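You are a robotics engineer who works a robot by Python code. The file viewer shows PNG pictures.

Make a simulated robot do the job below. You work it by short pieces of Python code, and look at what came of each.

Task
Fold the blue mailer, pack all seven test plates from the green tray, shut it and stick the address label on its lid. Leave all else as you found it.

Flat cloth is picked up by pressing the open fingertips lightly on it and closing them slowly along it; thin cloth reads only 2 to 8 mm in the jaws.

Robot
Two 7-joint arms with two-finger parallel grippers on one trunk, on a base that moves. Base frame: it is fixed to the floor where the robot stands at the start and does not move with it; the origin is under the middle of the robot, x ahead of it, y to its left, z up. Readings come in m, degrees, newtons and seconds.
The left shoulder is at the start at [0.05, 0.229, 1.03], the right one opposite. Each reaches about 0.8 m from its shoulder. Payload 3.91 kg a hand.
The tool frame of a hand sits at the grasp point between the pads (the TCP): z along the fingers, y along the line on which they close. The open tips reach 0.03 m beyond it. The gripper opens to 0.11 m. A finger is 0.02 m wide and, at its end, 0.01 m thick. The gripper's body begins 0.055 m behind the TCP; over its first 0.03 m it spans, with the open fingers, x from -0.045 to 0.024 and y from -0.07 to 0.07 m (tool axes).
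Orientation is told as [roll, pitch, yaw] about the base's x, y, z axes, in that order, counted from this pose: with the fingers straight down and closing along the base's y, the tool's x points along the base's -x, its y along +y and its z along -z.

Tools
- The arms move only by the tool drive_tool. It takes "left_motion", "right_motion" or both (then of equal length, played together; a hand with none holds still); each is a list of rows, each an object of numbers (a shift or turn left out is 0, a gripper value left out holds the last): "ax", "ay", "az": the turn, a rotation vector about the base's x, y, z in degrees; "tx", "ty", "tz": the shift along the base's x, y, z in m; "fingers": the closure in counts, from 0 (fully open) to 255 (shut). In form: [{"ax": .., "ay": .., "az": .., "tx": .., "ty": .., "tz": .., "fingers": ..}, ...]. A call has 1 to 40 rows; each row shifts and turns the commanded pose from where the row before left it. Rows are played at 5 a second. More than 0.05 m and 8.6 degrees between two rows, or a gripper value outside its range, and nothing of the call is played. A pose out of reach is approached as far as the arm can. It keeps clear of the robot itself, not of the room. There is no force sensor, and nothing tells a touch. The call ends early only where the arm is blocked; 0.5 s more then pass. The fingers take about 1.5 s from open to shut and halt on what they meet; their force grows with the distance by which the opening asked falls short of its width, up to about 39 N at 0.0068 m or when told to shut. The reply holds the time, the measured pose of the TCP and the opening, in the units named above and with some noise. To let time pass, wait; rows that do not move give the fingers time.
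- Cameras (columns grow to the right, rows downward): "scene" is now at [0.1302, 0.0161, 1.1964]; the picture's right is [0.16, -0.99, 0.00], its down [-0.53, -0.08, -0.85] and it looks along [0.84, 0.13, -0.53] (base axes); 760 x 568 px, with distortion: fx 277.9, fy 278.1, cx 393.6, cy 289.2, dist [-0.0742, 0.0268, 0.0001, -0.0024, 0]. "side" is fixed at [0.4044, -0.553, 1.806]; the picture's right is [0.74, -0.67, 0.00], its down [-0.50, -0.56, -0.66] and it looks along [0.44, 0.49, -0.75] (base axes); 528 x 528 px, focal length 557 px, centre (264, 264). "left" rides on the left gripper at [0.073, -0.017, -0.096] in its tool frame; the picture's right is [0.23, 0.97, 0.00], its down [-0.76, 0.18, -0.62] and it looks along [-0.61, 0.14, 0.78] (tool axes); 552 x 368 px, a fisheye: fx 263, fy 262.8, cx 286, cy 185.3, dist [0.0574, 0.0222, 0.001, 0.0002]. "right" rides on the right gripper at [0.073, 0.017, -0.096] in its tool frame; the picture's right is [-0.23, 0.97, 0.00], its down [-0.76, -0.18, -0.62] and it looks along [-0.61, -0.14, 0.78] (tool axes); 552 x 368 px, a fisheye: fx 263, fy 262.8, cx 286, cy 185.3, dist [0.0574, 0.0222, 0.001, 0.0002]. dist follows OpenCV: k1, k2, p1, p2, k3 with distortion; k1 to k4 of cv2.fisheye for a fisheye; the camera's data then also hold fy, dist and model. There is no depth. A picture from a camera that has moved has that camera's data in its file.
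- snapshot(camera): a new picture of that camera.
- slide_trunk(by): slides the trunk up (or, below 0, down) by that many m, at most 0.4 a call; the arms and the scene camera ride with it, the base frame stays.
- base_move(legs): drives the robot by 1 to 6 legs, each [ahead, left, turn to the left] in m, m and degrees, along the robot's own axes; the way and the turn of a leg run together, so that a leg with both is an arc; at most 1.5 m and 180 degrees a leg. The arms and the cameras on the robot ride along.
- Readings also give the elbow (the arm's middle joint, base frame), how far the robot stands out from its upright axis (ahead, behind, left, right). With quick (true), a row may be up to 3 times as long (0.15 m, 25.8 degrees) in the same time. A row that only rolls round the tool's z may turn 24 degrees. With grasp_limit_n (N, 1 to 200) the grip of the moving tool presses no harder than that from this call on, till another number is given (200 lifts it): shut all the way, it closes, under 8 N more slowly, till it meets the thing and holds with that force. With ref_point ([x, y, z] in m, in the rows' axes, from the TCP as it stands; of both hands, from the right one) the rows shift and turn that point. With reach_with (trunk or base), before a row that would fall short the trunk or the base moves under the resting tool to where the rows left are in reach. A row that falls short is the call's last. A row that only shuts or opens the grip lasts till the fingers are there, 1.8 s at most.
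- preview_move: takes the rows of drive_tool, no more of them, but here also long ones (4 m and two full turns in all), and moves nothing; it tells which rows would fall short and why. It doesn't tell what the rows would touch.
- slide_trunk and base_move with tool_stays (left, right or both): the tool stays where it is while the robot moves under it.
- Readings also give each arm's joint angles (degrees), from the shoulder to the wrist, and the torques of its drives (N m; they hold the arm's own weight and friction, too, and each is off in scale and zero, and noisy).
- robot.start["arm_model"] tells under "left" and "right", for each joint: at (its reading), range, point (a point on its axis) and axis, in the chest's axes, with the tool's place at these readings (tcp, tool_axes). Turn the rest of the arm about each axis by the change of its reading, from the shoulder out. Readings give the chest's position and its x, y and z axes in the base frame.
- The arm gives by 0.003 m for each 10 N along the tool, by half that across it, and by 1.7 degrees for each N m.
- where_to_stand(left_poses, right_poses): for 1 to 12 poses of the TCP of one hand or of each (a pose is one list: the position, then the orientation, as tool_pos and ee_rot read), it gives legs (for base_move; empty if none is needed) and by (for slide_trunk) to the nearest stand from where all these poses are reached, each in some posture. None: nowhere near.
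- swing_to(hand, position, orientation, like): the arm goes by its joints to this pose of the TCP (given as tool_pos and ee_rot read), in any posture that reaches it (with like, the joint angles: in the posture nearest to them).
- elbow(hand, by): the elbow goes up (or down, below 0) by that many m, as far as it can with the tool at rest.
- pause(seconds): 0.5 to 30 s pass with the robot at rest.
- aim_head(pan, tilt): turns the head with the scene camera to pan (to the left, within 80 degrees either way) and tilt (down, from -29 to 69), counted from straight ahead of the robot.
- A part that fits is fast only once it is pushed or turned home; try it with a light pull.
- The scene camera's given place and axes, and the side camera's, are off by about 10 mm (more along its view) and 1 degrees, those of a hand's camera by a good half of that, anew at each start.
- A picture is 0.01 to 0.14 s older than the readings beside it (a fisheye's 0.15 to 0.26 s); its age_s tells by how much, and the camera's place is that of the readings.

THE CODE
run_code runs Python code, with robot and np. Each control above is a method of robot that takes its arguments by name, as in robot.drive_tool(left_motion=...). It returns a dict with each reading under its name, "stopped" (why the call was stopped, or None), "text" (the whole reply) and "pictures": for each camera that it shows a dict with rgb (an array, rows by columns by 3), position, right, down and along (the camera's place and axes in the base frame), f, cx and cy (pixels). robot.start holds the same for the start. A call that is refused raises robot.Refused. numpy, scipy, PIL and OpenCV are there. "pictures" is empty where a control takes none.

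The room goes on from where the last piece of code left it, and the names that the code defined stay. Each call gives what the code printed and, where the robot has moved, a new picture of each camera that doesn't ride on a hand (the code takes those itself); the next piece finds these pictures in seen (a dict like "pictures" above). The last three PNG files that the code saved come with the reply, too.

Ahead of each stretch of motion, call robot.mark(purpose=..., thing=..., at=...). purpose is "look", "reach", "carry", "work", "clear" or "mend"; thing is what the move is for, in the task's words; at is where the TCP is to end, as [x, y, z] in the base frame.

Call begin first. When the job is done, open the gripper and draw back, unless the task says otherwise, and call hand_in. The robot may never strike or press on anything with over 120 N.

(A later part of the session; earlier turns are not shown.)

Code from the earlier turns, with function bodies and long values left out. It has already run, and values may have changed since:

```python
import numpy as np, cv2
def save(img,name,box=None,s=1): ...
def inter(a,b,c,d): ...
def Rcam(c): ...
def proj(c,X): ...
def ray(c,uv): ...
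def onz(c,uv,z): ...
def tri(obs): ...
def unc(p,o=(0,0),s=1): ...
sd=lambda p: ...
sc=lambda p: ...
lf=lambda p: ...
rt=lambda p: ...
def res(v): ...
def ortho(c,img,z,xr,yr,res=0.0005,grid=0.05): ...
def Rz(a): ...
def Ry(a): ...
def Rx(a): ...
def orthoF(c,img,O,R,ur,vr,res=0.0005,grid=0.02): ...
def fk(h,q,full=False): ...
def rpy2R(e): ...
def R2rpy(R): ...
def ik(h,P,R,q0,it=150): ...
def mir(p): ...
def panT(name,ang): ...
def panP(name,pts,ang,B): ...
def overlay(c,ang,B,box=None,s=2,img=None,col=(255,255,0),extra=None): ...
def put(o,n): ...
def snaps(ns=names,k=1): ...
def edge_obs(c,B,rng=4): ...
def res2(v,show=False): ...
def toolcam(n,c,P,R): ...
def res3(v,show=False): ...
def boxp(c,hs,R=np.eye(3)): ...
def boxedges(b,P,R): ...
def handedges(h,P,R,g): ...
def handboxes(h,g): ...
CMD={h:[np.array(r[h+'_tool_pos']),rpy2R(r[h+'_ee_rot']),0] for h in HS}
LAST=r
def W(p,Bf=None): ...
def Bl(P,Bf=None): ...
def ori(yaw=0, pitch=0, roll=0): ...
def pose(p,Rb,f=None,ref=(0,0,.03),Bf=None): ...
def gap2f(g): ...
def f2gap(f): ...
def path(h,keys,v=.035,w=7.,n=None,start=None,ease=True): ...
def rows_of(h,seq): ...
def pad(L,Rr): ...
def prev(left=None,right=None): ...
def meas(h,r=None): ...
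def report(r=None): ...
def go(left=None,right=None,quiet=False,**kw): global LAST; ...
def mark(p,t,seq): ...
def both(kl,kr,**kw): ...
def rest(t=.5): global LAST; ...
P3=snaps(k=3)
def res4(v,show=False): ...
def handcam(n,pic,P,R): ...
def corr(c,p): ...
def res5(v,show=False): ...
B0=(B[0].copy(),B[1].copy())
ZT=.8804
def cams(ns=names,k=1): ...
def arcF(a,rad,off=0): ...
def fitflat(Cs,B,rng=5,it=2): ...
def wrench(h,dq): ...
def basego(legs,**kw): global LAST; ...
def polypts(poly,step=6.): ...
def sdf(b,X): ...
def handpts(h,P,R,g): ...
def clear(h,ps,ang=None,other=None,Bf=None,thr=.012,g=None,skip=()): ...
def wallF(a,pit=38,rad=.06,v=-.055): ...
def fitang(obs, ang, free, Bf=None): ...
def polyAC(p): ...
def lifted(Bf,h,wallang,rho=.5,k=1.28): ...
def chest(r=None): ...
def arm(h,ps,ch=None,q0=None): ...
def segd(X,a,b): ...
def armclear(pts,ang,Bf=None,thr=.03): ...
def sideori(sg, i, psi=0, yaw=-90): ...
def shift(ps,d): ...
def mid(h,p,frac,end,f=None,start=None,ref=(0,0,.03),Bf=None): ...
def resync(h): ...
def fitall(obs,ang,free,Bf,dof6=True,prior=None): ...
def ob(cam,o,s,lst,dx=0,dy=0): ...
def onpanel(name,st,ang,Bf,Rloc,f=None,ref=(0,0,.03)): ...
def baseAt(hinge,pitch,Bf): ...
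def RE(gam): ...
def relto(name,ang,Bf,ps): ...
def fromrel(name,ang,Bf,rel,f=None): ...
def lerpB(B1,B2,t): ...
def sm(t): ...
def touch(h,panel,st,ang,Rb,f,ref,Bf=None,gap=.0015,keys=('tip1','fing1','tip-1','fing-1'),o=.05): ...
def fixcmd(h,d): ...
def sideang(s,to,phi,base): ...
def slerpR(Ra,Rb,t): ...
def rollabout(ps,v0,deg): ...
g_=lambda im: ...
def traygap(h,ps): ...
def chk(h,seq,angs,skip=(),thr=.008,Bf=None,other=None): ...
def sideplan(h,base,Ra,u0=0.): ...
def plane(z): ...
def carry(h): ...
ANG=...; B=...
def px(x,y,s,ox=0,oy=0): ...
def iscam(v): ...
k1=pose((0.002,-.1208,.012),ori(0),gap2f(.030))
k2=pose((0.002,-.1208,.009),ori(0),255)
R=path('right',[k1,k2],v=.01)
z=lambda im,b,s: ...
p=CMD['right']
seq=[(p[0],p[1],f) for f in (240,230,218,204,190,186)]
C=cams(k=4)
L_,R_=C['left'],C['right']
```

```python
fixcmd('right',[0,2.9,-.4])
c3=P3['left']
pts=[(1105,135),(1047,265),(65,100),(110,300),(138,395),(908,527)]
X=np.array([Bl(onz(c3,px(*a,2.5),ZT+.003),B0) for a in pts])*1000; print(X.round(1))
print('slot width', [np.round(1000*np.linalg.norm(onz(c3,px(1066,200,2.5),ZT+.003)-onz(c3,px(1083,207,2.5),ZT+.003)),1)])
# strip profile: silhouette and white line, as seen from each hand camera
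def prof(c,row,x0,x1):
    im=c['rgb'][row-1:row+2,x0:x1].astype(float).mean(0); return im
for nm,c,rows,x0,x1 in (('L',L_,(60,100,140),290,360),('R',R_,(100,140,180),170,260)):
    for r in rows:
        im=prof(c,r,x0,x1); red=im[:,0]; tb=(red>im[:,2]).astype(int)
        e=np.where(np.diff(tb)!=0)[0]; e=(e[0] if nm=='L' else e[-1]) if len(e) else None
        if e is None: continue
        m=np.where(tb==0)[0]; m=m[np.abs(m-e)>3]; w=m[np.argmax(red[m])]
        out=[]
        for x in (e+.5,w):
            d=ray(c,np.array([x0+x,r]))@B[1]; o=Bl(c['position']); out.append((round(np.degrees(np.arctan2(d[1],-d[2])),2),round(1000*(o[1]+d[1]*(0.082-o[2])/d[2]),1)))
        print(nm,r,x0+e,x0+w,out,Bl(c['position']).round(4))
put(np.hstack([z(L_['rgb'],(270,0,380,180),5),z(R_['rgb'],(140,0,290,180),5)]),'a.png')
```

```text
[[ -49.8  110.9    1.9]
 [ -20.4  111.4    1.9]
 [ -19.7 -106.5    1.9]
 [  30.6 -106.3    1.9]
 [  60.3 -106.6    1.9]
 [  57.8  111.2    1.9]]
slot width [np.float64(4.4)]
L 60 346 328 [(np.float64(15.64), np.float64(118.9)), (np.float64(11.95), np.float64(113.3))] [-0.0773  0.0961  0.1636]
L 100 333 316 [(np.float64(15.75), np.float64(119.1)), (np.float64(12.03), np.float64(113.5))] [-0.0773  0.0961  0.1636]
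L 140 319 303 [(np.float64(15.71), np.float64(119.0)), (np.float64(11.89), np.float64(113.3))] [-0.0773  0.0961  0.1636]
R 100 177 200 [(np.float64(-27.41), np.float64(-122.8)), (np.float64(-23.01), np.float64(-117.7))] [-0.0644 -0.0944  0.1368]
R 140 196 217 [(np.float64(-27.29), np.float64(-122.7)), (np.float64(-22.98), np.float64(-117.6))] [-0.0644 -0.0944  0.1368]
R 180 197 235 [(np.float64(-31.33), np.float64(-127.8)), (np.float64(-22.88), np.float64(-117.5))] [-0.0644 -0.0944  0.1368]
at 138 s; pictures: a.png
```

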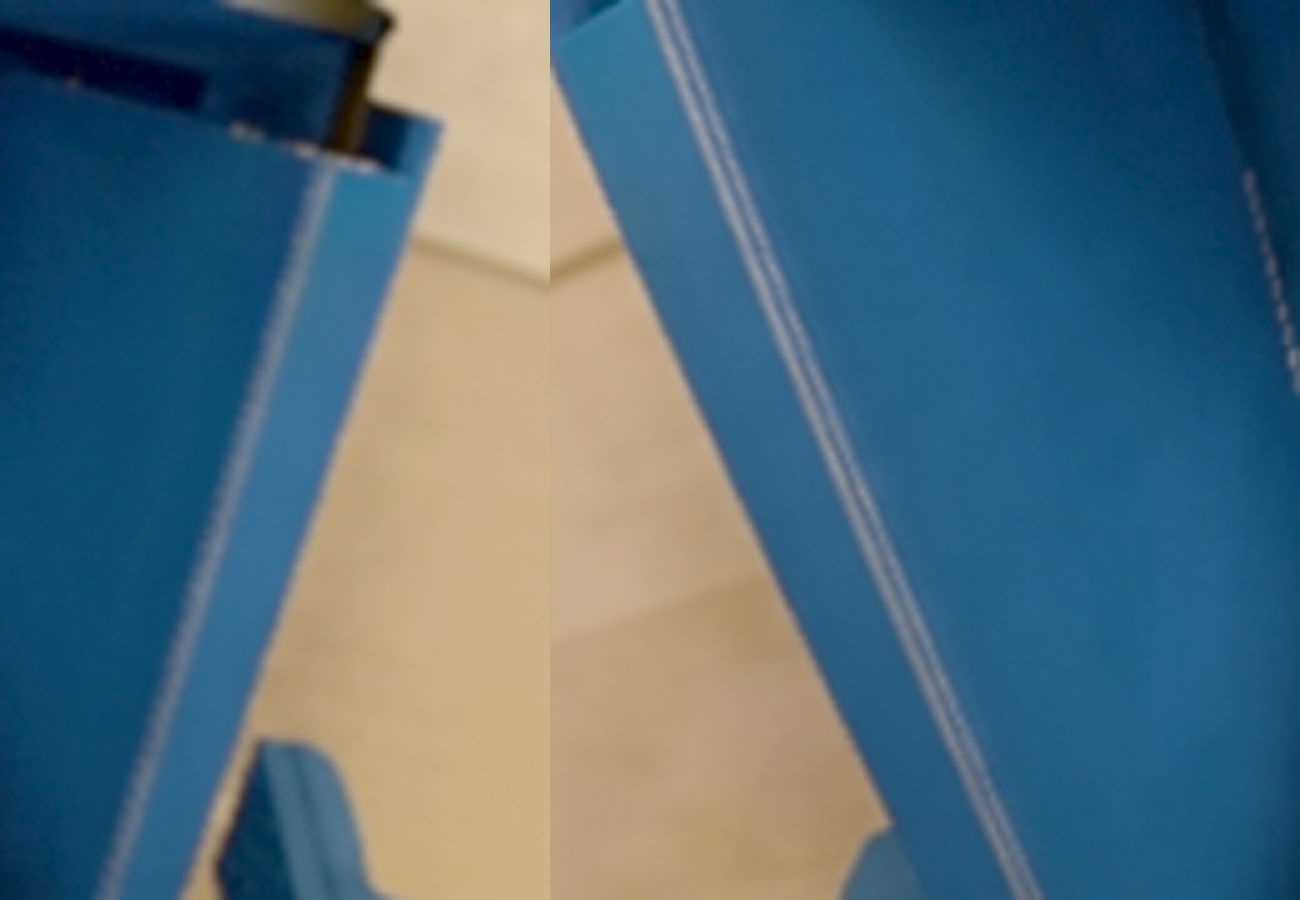

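```python
B=(B[0]+B[1]@np.array([0,-.003,0]),B[1])
report()
for pt,zz in ((20,.020),(20,.0125),(20,.009),(22,.011)):
    ps=pose((0.012,-.1162,zz),ori(0,pt),gap2f(.010)); print(pt,zz,[c for c in clear('right',ps,ANG,CMD['left'],thr=.01) if c[0][:3] not in('tip','fin')])
k1=pose((0.012,-.1162,.021),ori(0,20),gap2f(.026))
R=path('right',[k1],v=.02,w=5); prev(None,R)
```

```text
left tip [ -1.  119.1  35.3] dev [-1.  -1.5 -0.7] rdev [-0.1 -0.   0.1] gap 0.0357 q [90, 26, -100, 69, 94, -81, 43] tq [16.26, 0.25, 5.5, -0.76, -0.03, -0.15, -0.07]
right tip [   2.5 -114.7    8.6] dev [0.5 0.2 0. ] rdev [ 0.  -0.1  0.1] gap 0.0299 q [92, 12, -111, 61, -78, 73, -133] tq [17.22, 1.23, 5.36, -2.78, -0.09, 0.01, -0.05]
t 137.8 chest [0.1482, 0.1444, 1.1882] stopped None
20 0.02 []
20 0.0125 [('rail', 'eFR', 6), ('rail', 'oR', 3), ('rail', 'sR', 3), ('rail', 'iR', 3)]
20 0.009 [('rail', 'eFR', 3), ('rail', 'oR', 0), ('rail', 'sR', 0), ('rail', 'iR', 0)]
22 0.011 [('rail', 'eFR', 3), ('rail', 'oR', 0), ('rail', 'sR', 0), ('rail', 'iR', 0)]
5 rows: every row is in reach
at 138 s; pictures: scene, side
```

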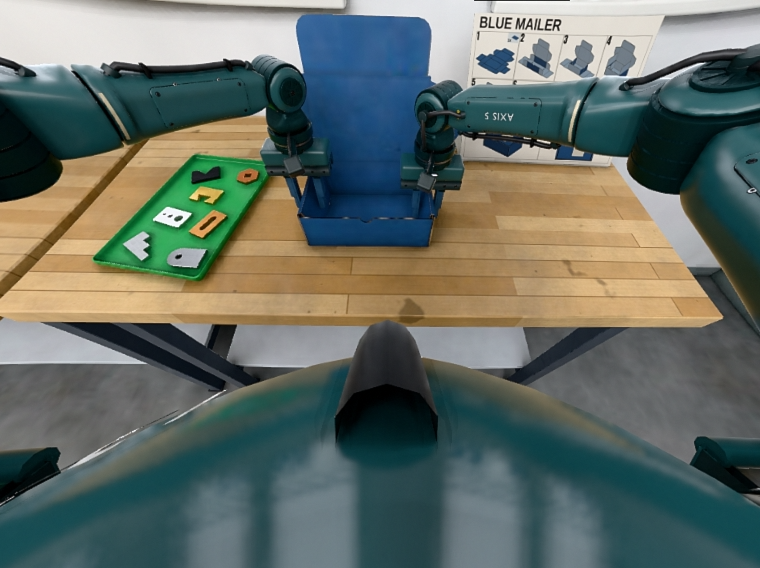

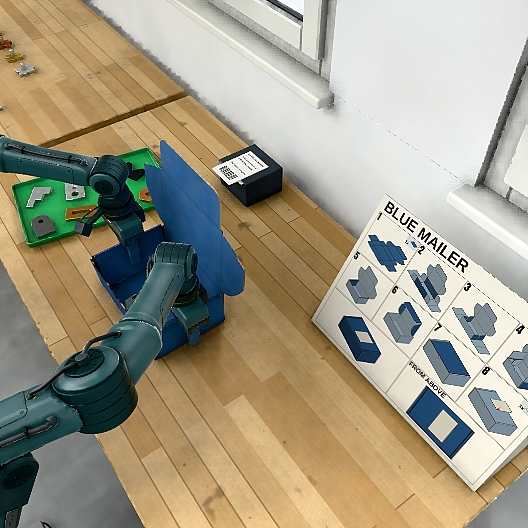

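```python
k1=pose((0.014,-.1162,.021),ori(0,22),gap2f(.016))
R=path('right',[k1],v=.02,w=5)
robot.mark(purpose='mend',thing='right side wall of the blue mailer',at=[float(x) for x in k1[0].round(4)])
go(right=R+[(k1[0],k1[1],255)]*3,grasp_limit_n=8)
tq0=np.array(LAST['right_joint torques'])
C=cams(k=4); L_,R_=C['left'],C['right']; KEEP1=C
put(np.hstack([z(L_['rgb'],(0,0,120,260),4),z(R_['rgb'],(130,0,360,260),4)]),'c.png')
```

```text
left tip [ -0.9 119.2  35.1] dev [-0.9 -1.4 -0.9] rdev [-0.1 -0.   0.1] gap 0.0356 q [90, 26, -100, 69, 94, -81, 43] tq [16.38, 0.09, 5.65, -0.7, 0.04, -0.18, -0.07]
right tip [  14.4 -114.9   21.7] dev [0.4 1.1 0.7] rdev [0.1 0.1 0.5] gap 0.0088 q [99, 19, -118, 84, -101, 57, -108] tq [16.54, 0.48, 5.88, -2.75, -0.32, -0.19, -0.01]
t 140.9 chest [0.1482, 0.1445, 1.1882] stopped None
at 141 s; pictures: scene, side, c.png
```

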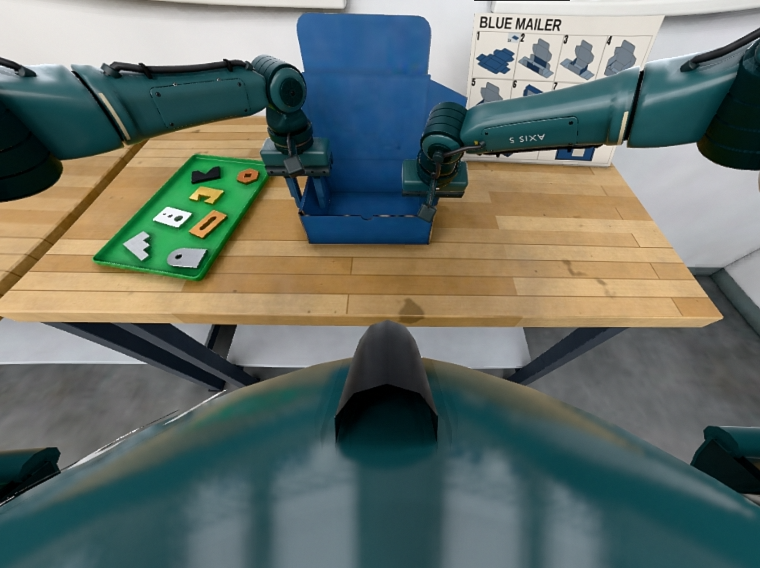

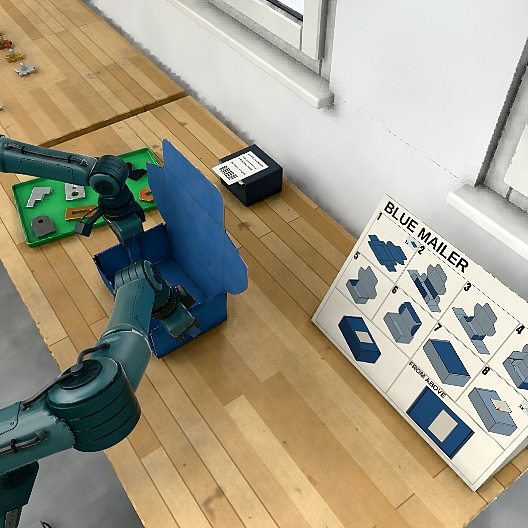

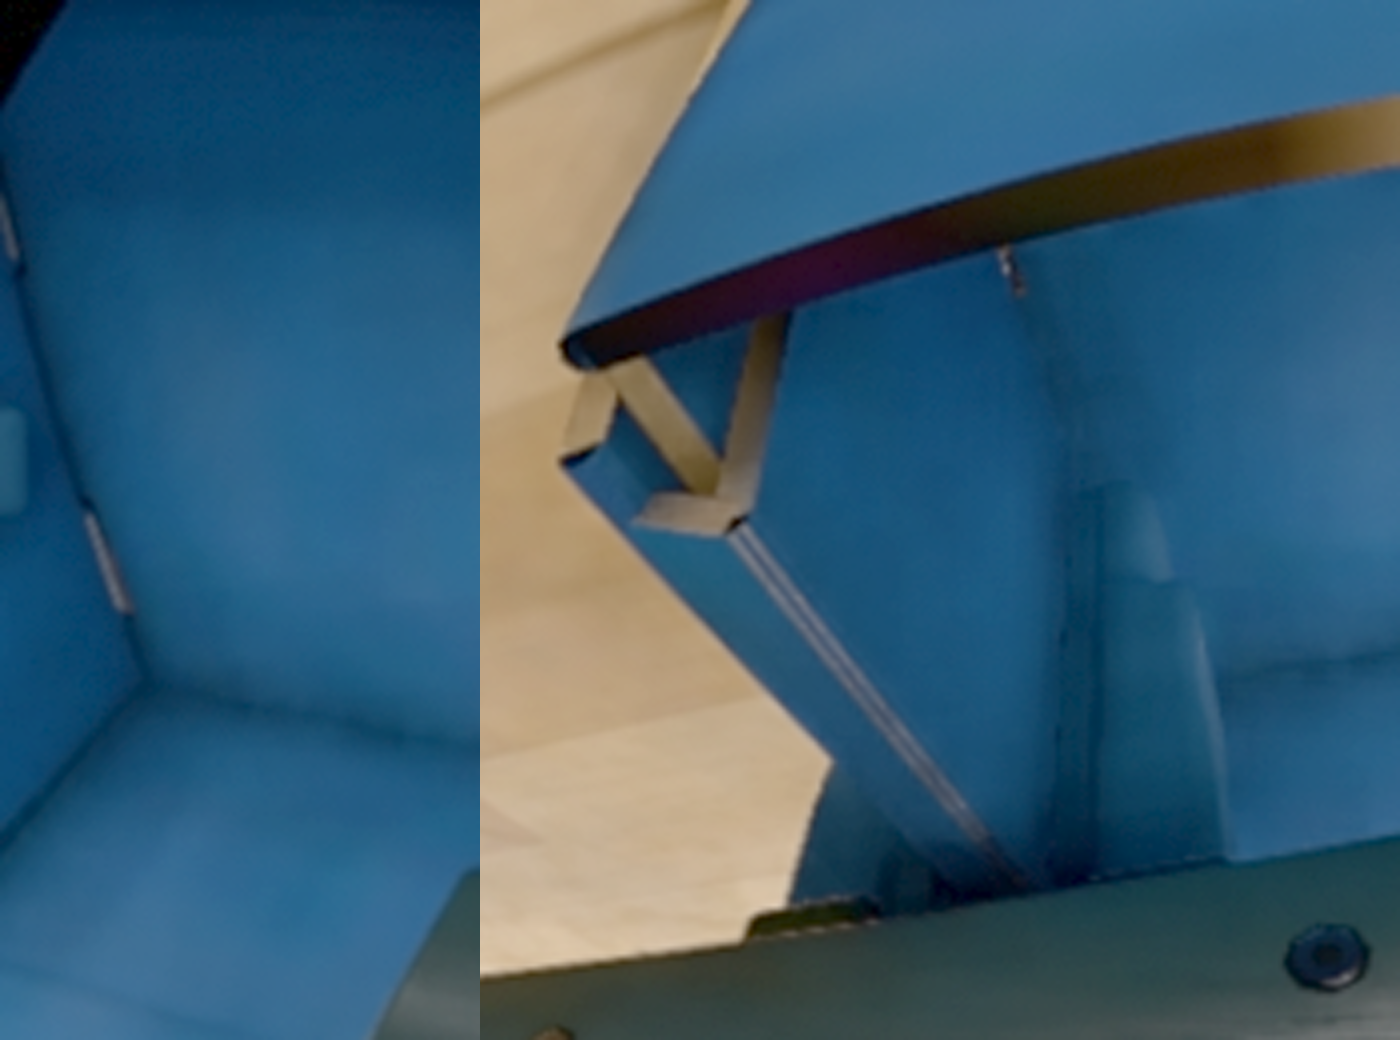

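```python
put(z(R_['rgb'],(140,60,230,160),12),'a.png')
B_=(B[0]+B[1]@np.array([.008,0,0]),B[1])
put(overlay(R_,ANG,B_,box=(100,0,552,260),s=3,img=g_(R_['rgb'])),'b.png')
put(overlay(L_,ANG,B_,box=(0,0,400,260),s=3,img=g_(L_['rgb'])),'c.png')
print(Bl(R_['position']))
```

```text
[-0.0955 -0.0925  0.1159]
at 141 s; pictures: a.png, b.png, c.png
```

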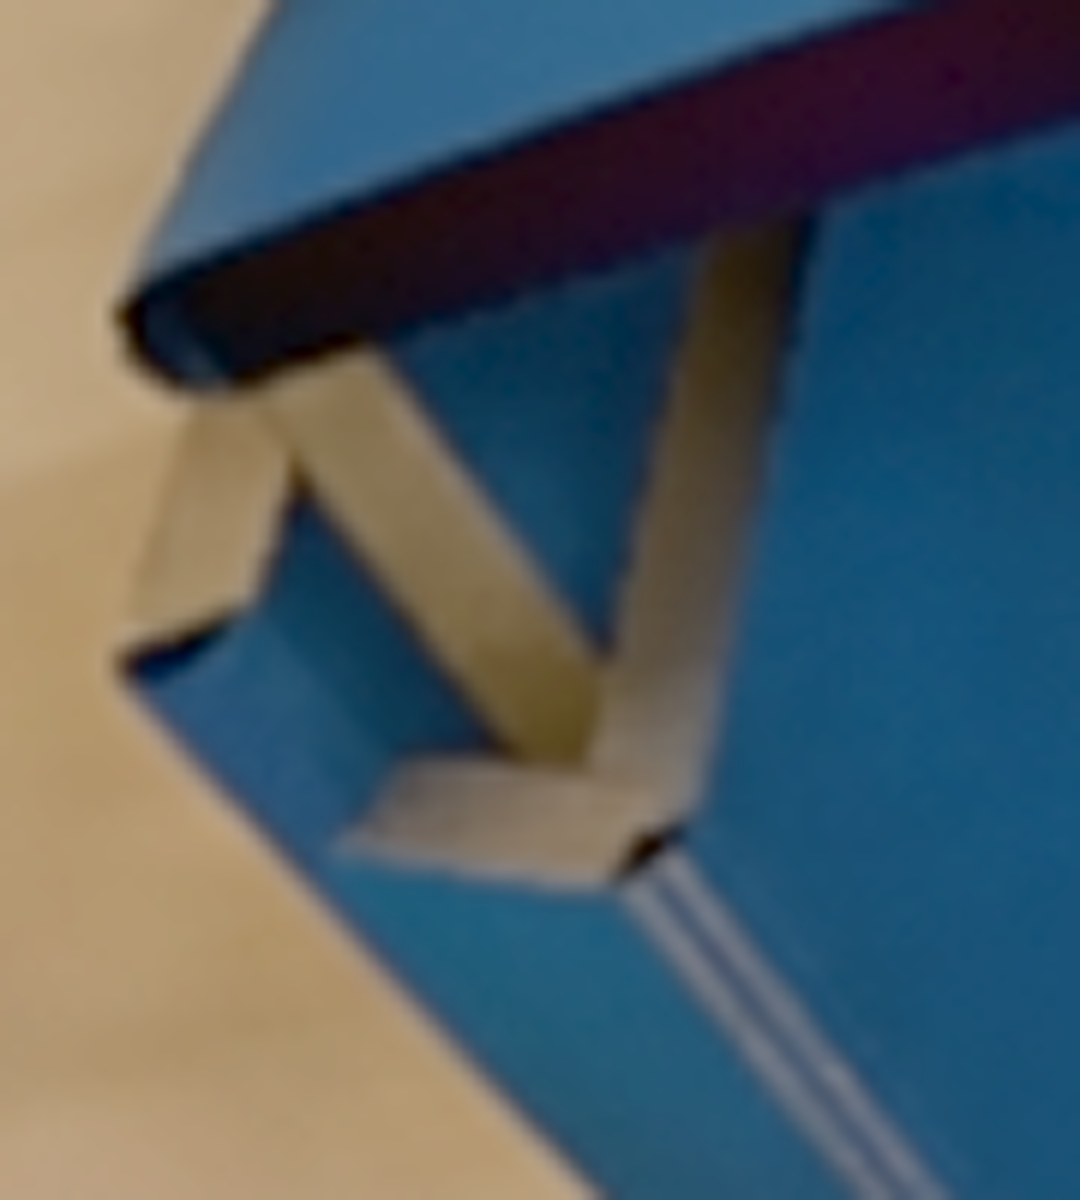

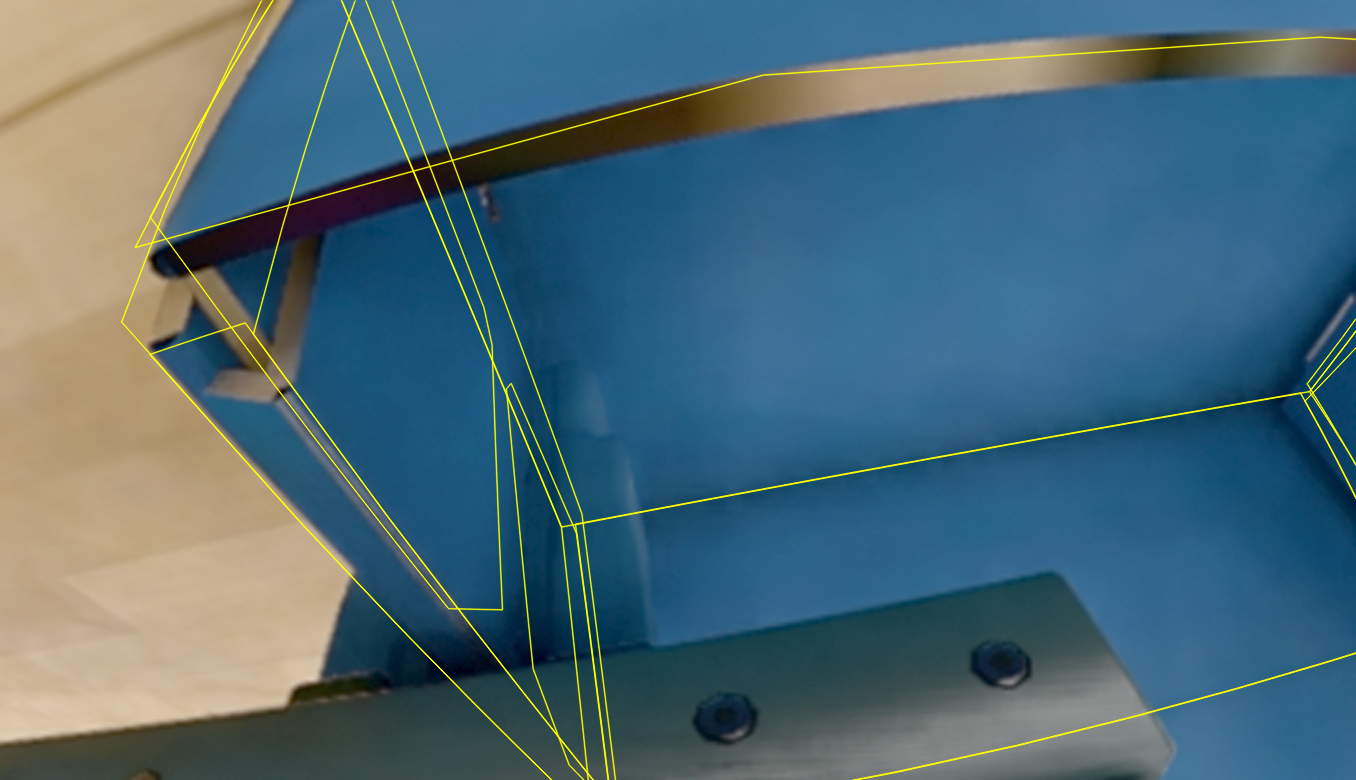

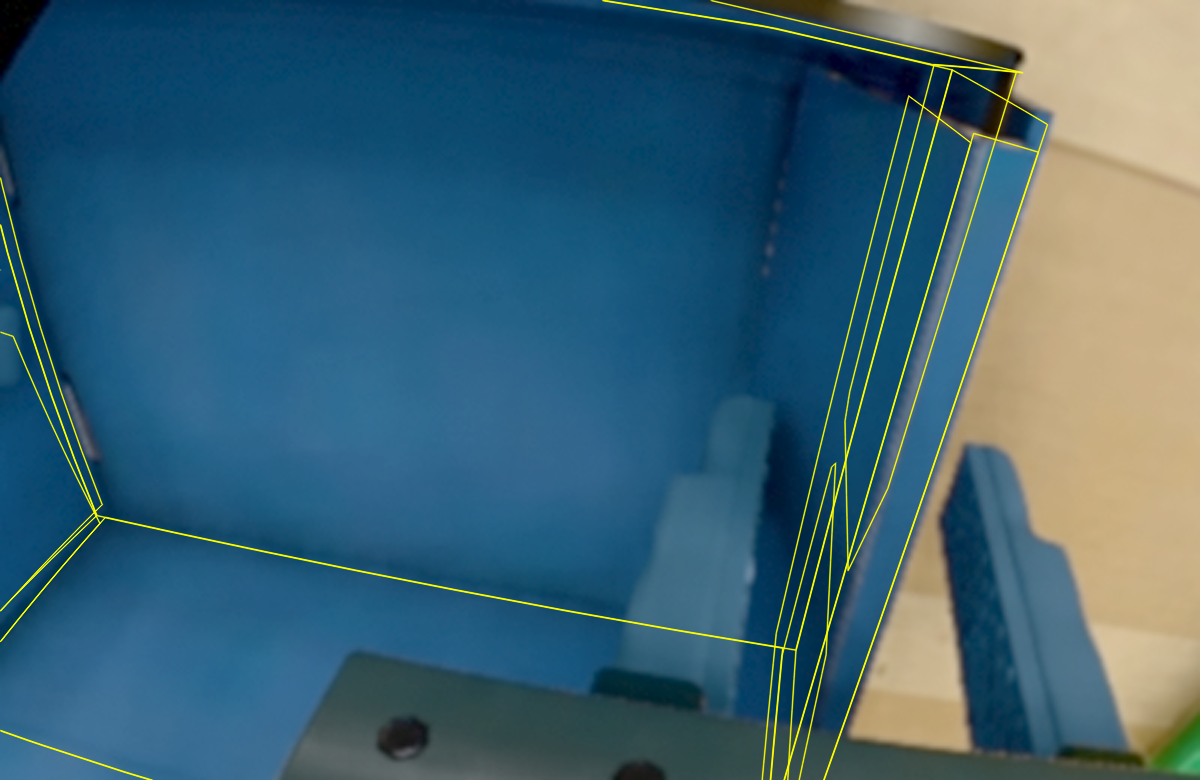

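```python
def onu(c,uv,u,Bf):
    d=ray(c,uv)@Bf[1]; o=Bl(c['position'],Bf); return o+d*(u-o[0])/d[0]
for nm,a,u in (('strip outer top',(335,848),-.076),('strip outer bot',(415,758),-.076),('strip inner top',(615,885),-.076),('inner top inner',(690,828),-.076),('inner outer face',(585,765),-.076),('inner lower',(815,215),-.076),('inner lower o',(705,235),-.076),('outer top o',(120,665),-.0785),('outer top i',(240,615),-.0785),('outer lower i',(300,470),-.0785),('ear top',(385,345),-.079),('ear top2',(255,395),-.079)):
    print(nm,(onu(R_,px(*a,12,140,60),u,B_)*1000).round(1))
print(Bl(tri([(R_,px(488,195,3,100)),(L_,px(14,195,3))])[0],B_)*1000)
put(z(C['scene']['rgb'],(280,160,470,260),6),'a.png'); put(overlay(C['scene'],ANG,B_,box=(280,160,470,260),s=6),'b.png')
```

```text
strip outer top [ -76.  -116.7   84.8]
strip outer bot [ -76.  -115.6   83.4]
strip inner top [ -76.  -111.7   87.1]
inner top inner [ -76.  -110.6   86.4]
inner outer face [ -76.  -112.5   84.6]
inner lower [ -76.  -110.2   72.9]
inner lower o [ -76.  -112.3   72.4]
outer top o [ -78.5 -119.6   82.2]
outer top i [ -78.5 -117.4   82. ]
outer lower i [ -78.5 -117.1   79. ]
ear top [ -79.  -115.6   77.3]
ear top2 [ -79.  -118.    77.4]
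[ -28.4395 -110.452     0.9804]
at 141 s; pictures: a.png, b.png
```

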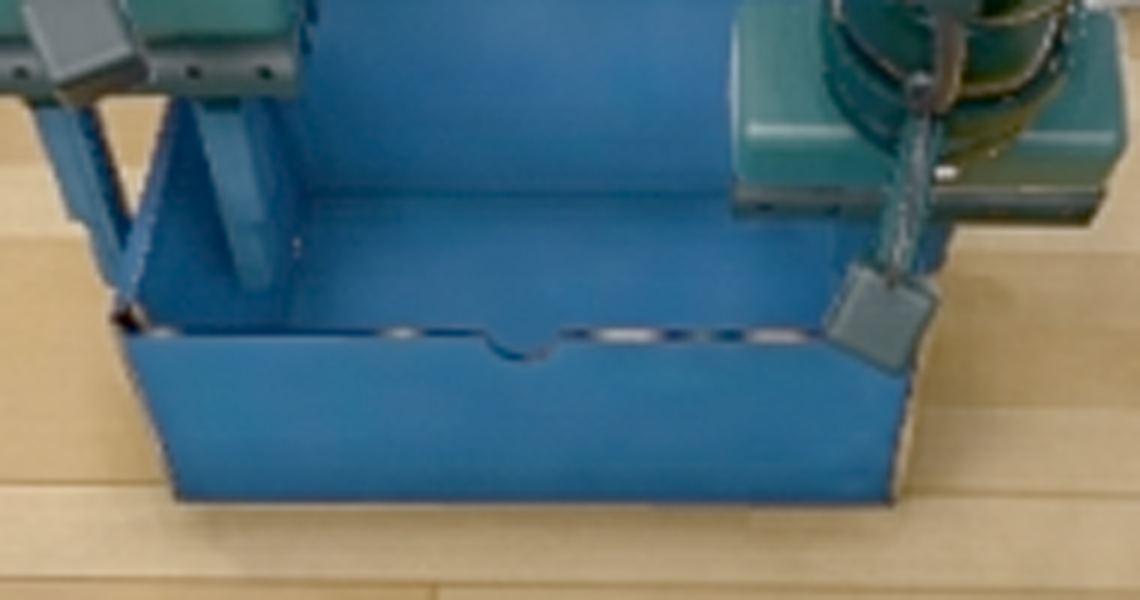

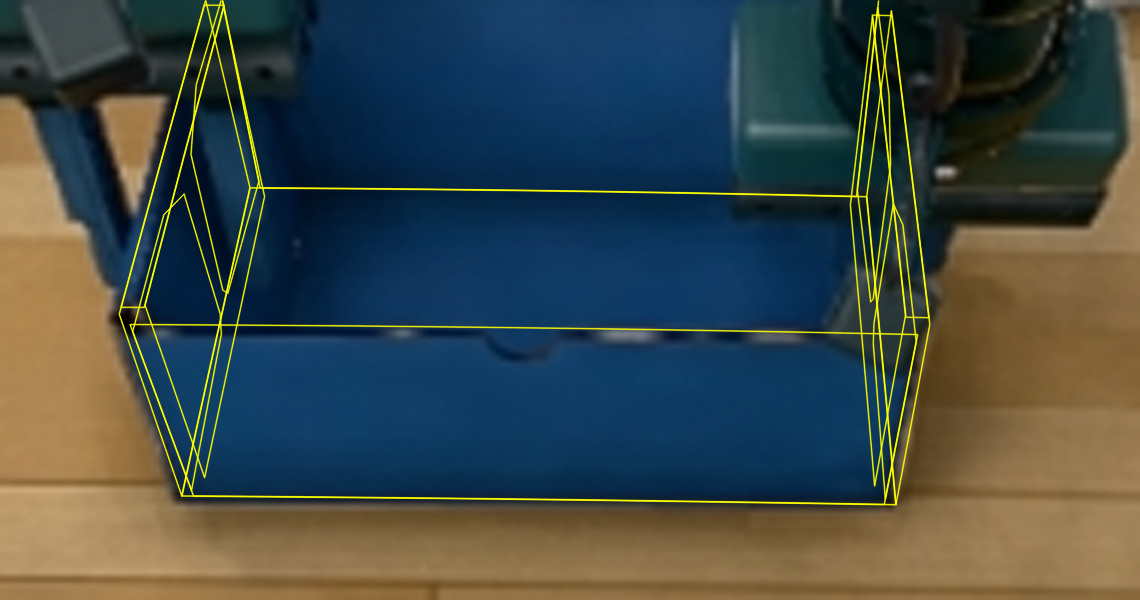

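```python
k1=pose((0.014,-.1158,.006),ori(0,22),255)
R=path('right',[k1],v=.004)
robot.mark(purpose='mend',thing='right side wall of the blue mailer',at=[float(x) for x in k1[0].round(4)])
go(right=R+[R[-1]]*3)
print(wrench('right',np.array(LAST['right_joint torques'])-tq0).round(1))
C=cams(k=4); L_,R_=C['left'],C['right']; KEEP2=C
put(np.hstack([z(L_['rgb'],(0,0,120,260),4),z(R_['rgb'],(60,0,290,260),4)]),'c.png')
```

```text
left tip [ -0.4 119.8  37. ] dev [-0.6 -0.9  1. ] rdev [ 0.  -0.3  0.1] gap 0.0357 q [90, 26, -100, 69, 94, -80, 43] tq [16.68, 0.28, 5.56, -0.56, 0.05, -0.24, -0.07]
right tip [  14.6 -114.9   21.4] dev [ 0.5  0.8 15.4] rdev [ 0.2 -0.2  0.4] gap 0.0088 q [98, 18, -118, 84, -101, 57, -108] tq [3.87, 0.05, -0.34, -0.27, 0.56, -0.45, 0.23]
t 142.6 chest [0.1458, 0.1445, 1.1878] stopped None
[  5.4   2.9 -25.6]
at 143 s; pictures: scene, side, c.png
```

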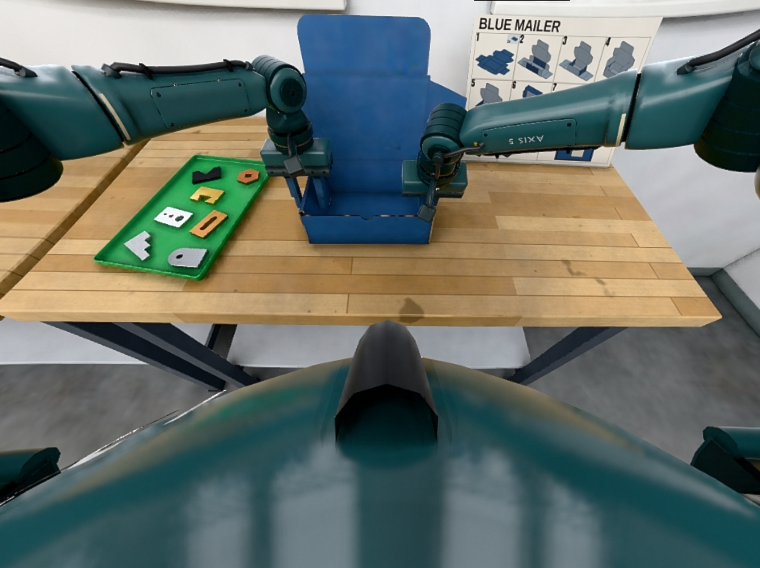

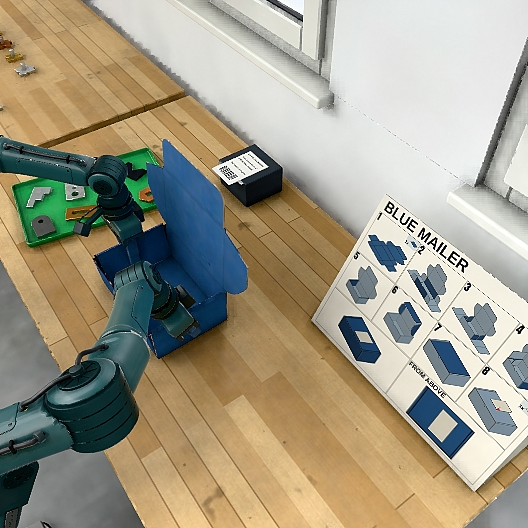

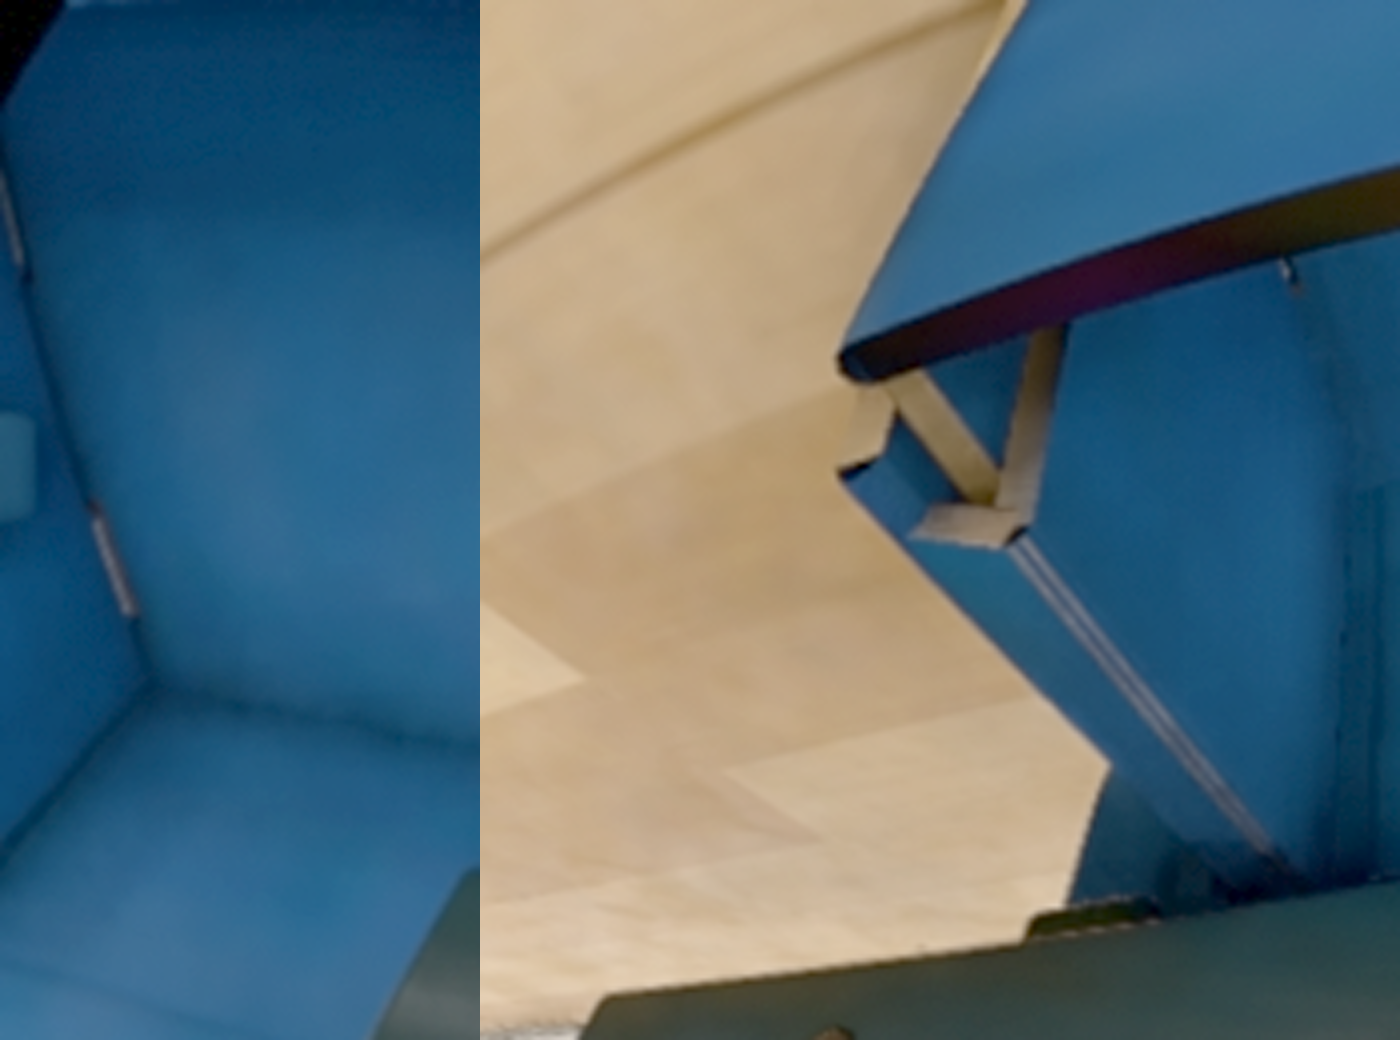

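```python
def w6(h,dq):
    q=LAST[h+'_joint angles']; p,R,pts,ax=fk(h,q,True); tip=p+R[:,2]*.03
    J=np.hstack([np.cross(ax,tip-pts),ax]); w=np.array([.4,.4,.3,.3,.06,.06,.04])
    F=np.linalg.lstsq(J/w[:,None],np.array(dq)/w,rcond=None)[0]; Rc=np.array(LAST['chest axes']).T
    return (Rc@F[:3])@B[1],(Rc@F[3:])@B[1]
F,M=w6('right',np.array(LAST['right_joint torques'])-tq0); print(F.round(1),M.round(2),'line of action offset',np.cross(F,M)/F.dot(F))
P,Rr=meas('right')
for a in ((1300-480,885),(900-480,955),(1380-480,878)):
    d=ray(R_,px(*a,4,60))@Rr; o=(R_['position']-P)@Rr
    print([ (o+d*(x-o[0])/d[0]).round(4).tolist() for x in (.024,.02,.015)])
put(np.hstack([z(KEEP1['right']['rgb'],(235,50,285,90),12),z(R_['rgb'],(235,50,285,90),12)]),'a.png')
put(np.hstack([z(KEEP1['left']['rgb'],(0,110,50,170),12),z(L_['rgb'],(0,110,50,170),12)]),'b.png')
put(z(C['side']['rgb'],(110,250,250,370),8),'c.png')
```

```text
[ -2.2  -0.1 -24.7] [ 0.64 -1.71 -0.01] line of action offset [-0.0687 -0.0259  0.0061]
[[0.024, 0.008, -0.0556], [0.02, 0.0065, -0.0516], [0.015, 0.0047, -0.0466]]
[[0.024, -0.0201, -0.0566], [0.02, -0.0242, -0.0527], [0.015, -0.0293, -0.0478]]
[[0.024, 0.0128, -0.0561], [0.02, 0.0118, -0.0522], [0.015, 0.0106, -0.0472]]
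at 143 s; pictures: a.png, b.png, c.png
```

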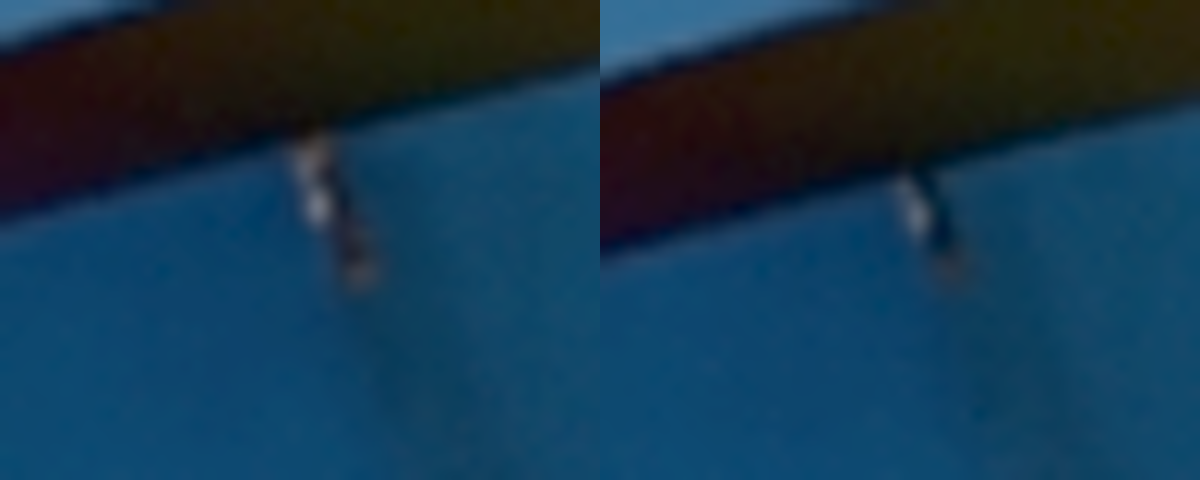

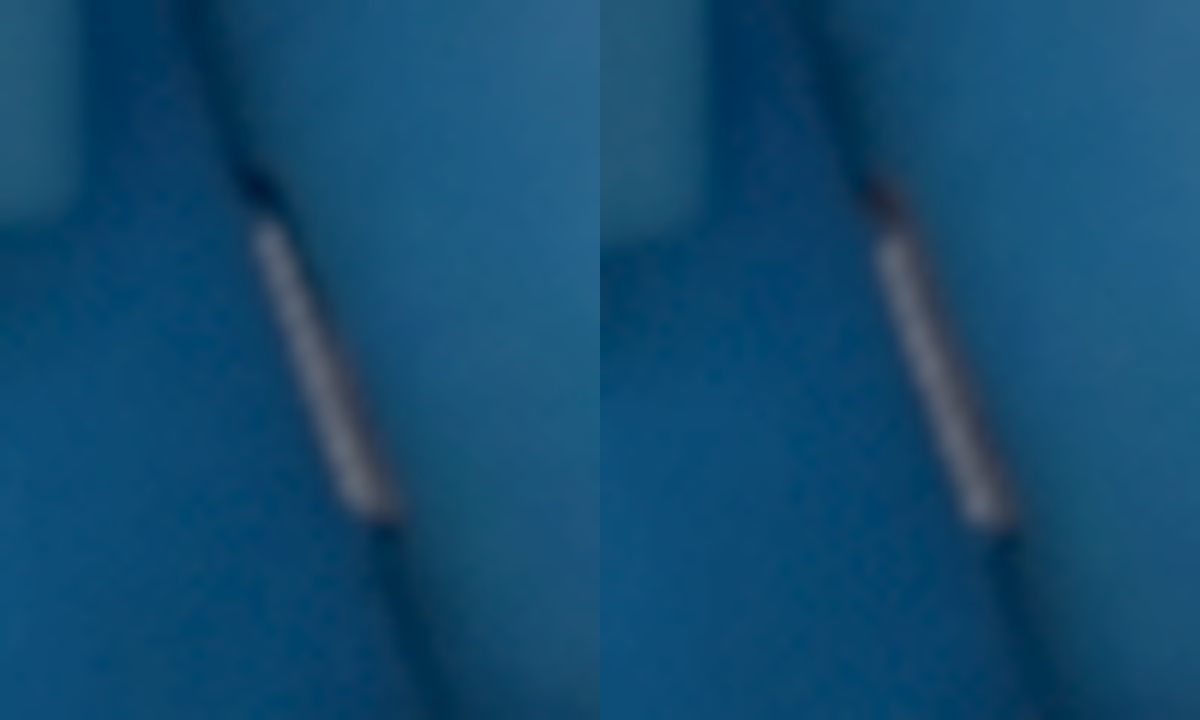

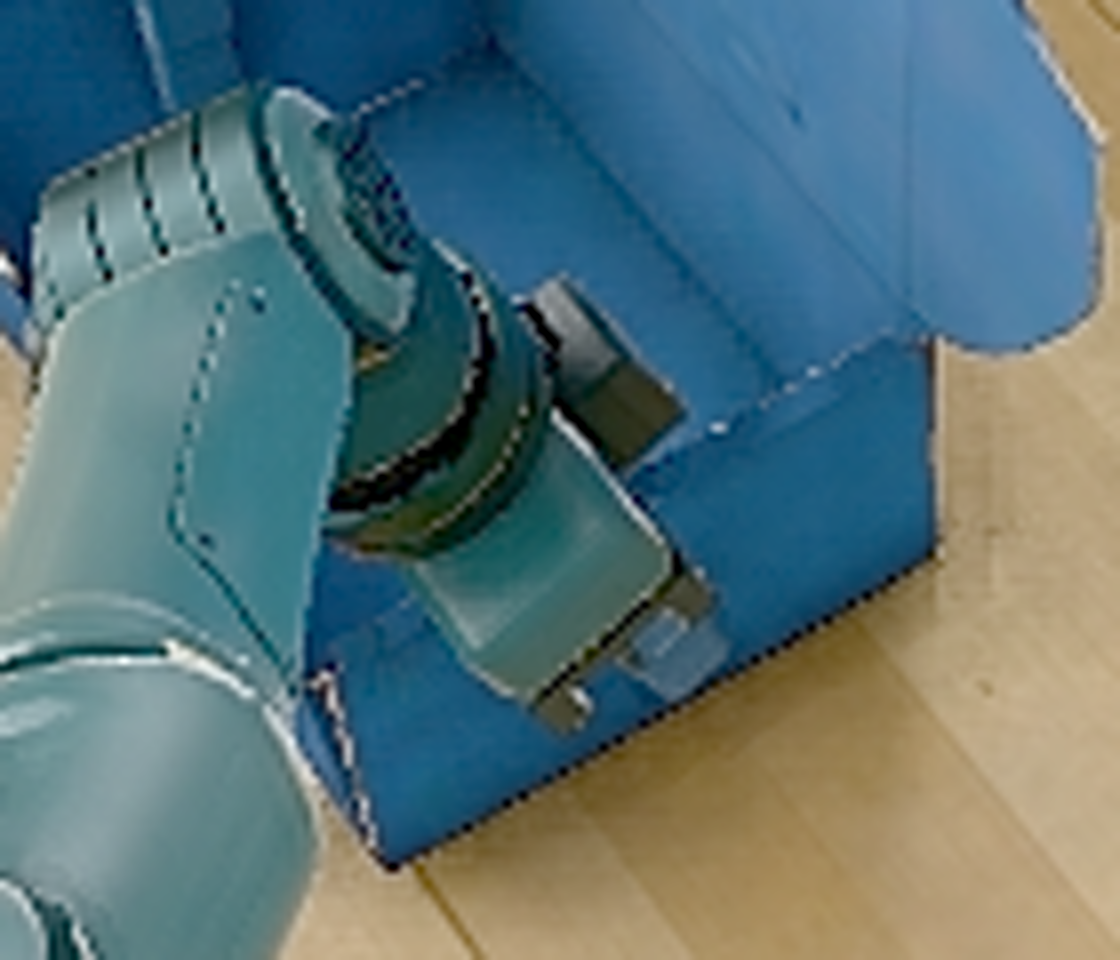

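```python
p=tuple(CMD['right'])
go(right=[p]*5,grasp_limit_n=3)
print(wrench('right',np.array(LAST['right_joint torques'])-tq0).round(1))
C=cams(k=4); L_,R_=C['left'],C['right']; KEEP3=C
put(np.hstack([z(L_['rgb'],(0,0,120,260),4),z(R_['rgb'],(60,0,290,260),4)]),'c.png')
```

```text
left tip [ -0.3 119.8  37.3] dev [-0.5 -0.8  1.3] rdev [ 0.  -0.3  0.1] gap 0.0357 q [90, 26, -100, 69, 94, -80, 43] tq [16.39, 0.22, 5.64, -0.8, -0.02, -0.16, -0.07]
right tip [  14.6 -115.    21.3] dev [ 0.5  0.7 15.3] rdev [ 0.2 -0.2  0.4] gap 0.0088 q [98, 18, -118, 84, -101, 57, -108] tq [3.58, 0.39, -0.36, -1.37, 0.64, -0.27, 0.08]
t 143.7 chest [0.1459, 0.1445, 1.1878] stopped None
[  5.2   2.2 -25.7]
at 144 s; pictures: scene, side, c.png
```

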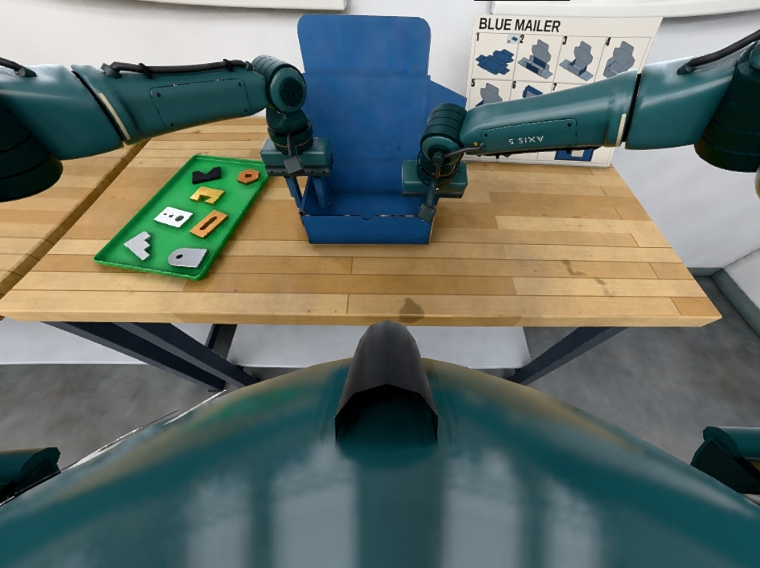

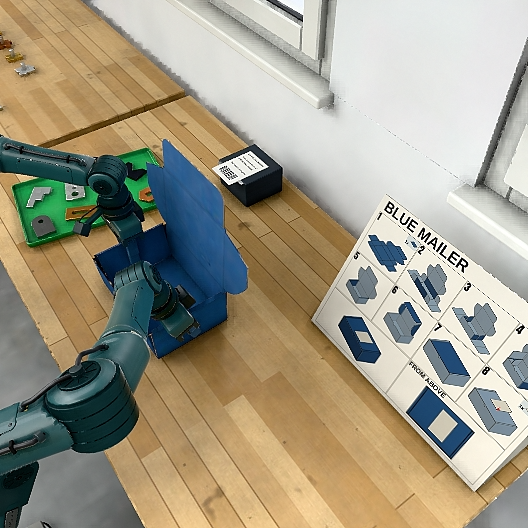

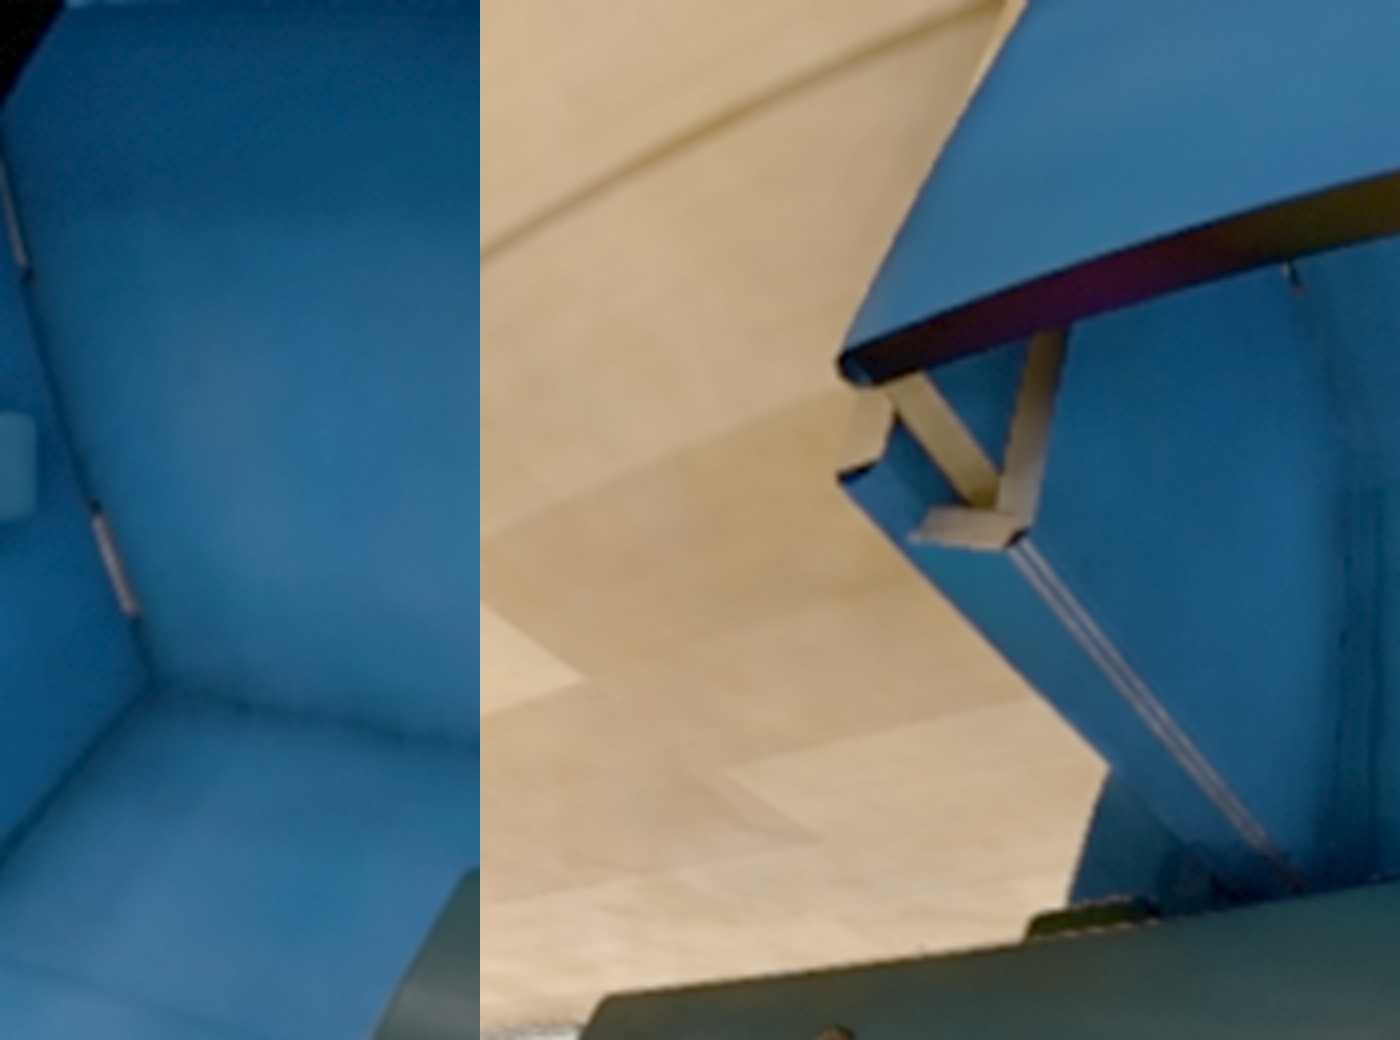

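```python
O22=ori(0,22)
ka=pose((0.014,-.1158,.0205),O22,255)
kb=pose((0.014,-.1196,.0205),O22,gap2f(.0175))
kc=pose((0.014,-.1196,.001),O22,gap2f(.0175))
R=path('right',[ka],v=.008)
R+=path('right',[kb],n=3,start=R[-1])+[kb]
R+=path('right',[kc],v=.005,start=kb)+[kc]*2
robot.mark(purpose='mend',thing='right side wall of the blue mailer',at=[float(x) for x in kc[0].round(4)])
go(right=R,grasp_limit_n=10)
print(wrench('right',np.array(LAST['right_joint torques'])-tq0).round(1))
C=cams(k=4); L_,R_=C['left'],C['right']; KEEP4=C
put(np.hstack([z(L_['rgb'],(0,0,120,260),4),z(R_['rgb'],(60,0,290,260),4)]),'c.png')
```

```text
left tip [  0.  119.7  36.9] dev [-0.1 -1.   0.9] rdev [ 0.  -0.2  0.1] gap 0.0357 q [90, 26, -100, 69, 94, -80, 43] tq [16.4, 0.27, 5.51, -0.66, 0.03, -0.21, -0.09]
right tip [  12.9 -118.9   10.6] dev [-0.8  0.3  9.7] rdev [0.6 0.6 0.5] gap 0.018 q [97, 19, -118, 83, -101, 56, -109] tq [7.08, 0.05, 1.38, -2.21, -0.13, -0.19, -0.06]
t 146.7 chest [0.1469, 0.1431, 1.1874] stopped None
[  6.    1.  -19.3]
at 147 s; pictures: scene, side, c.png
```

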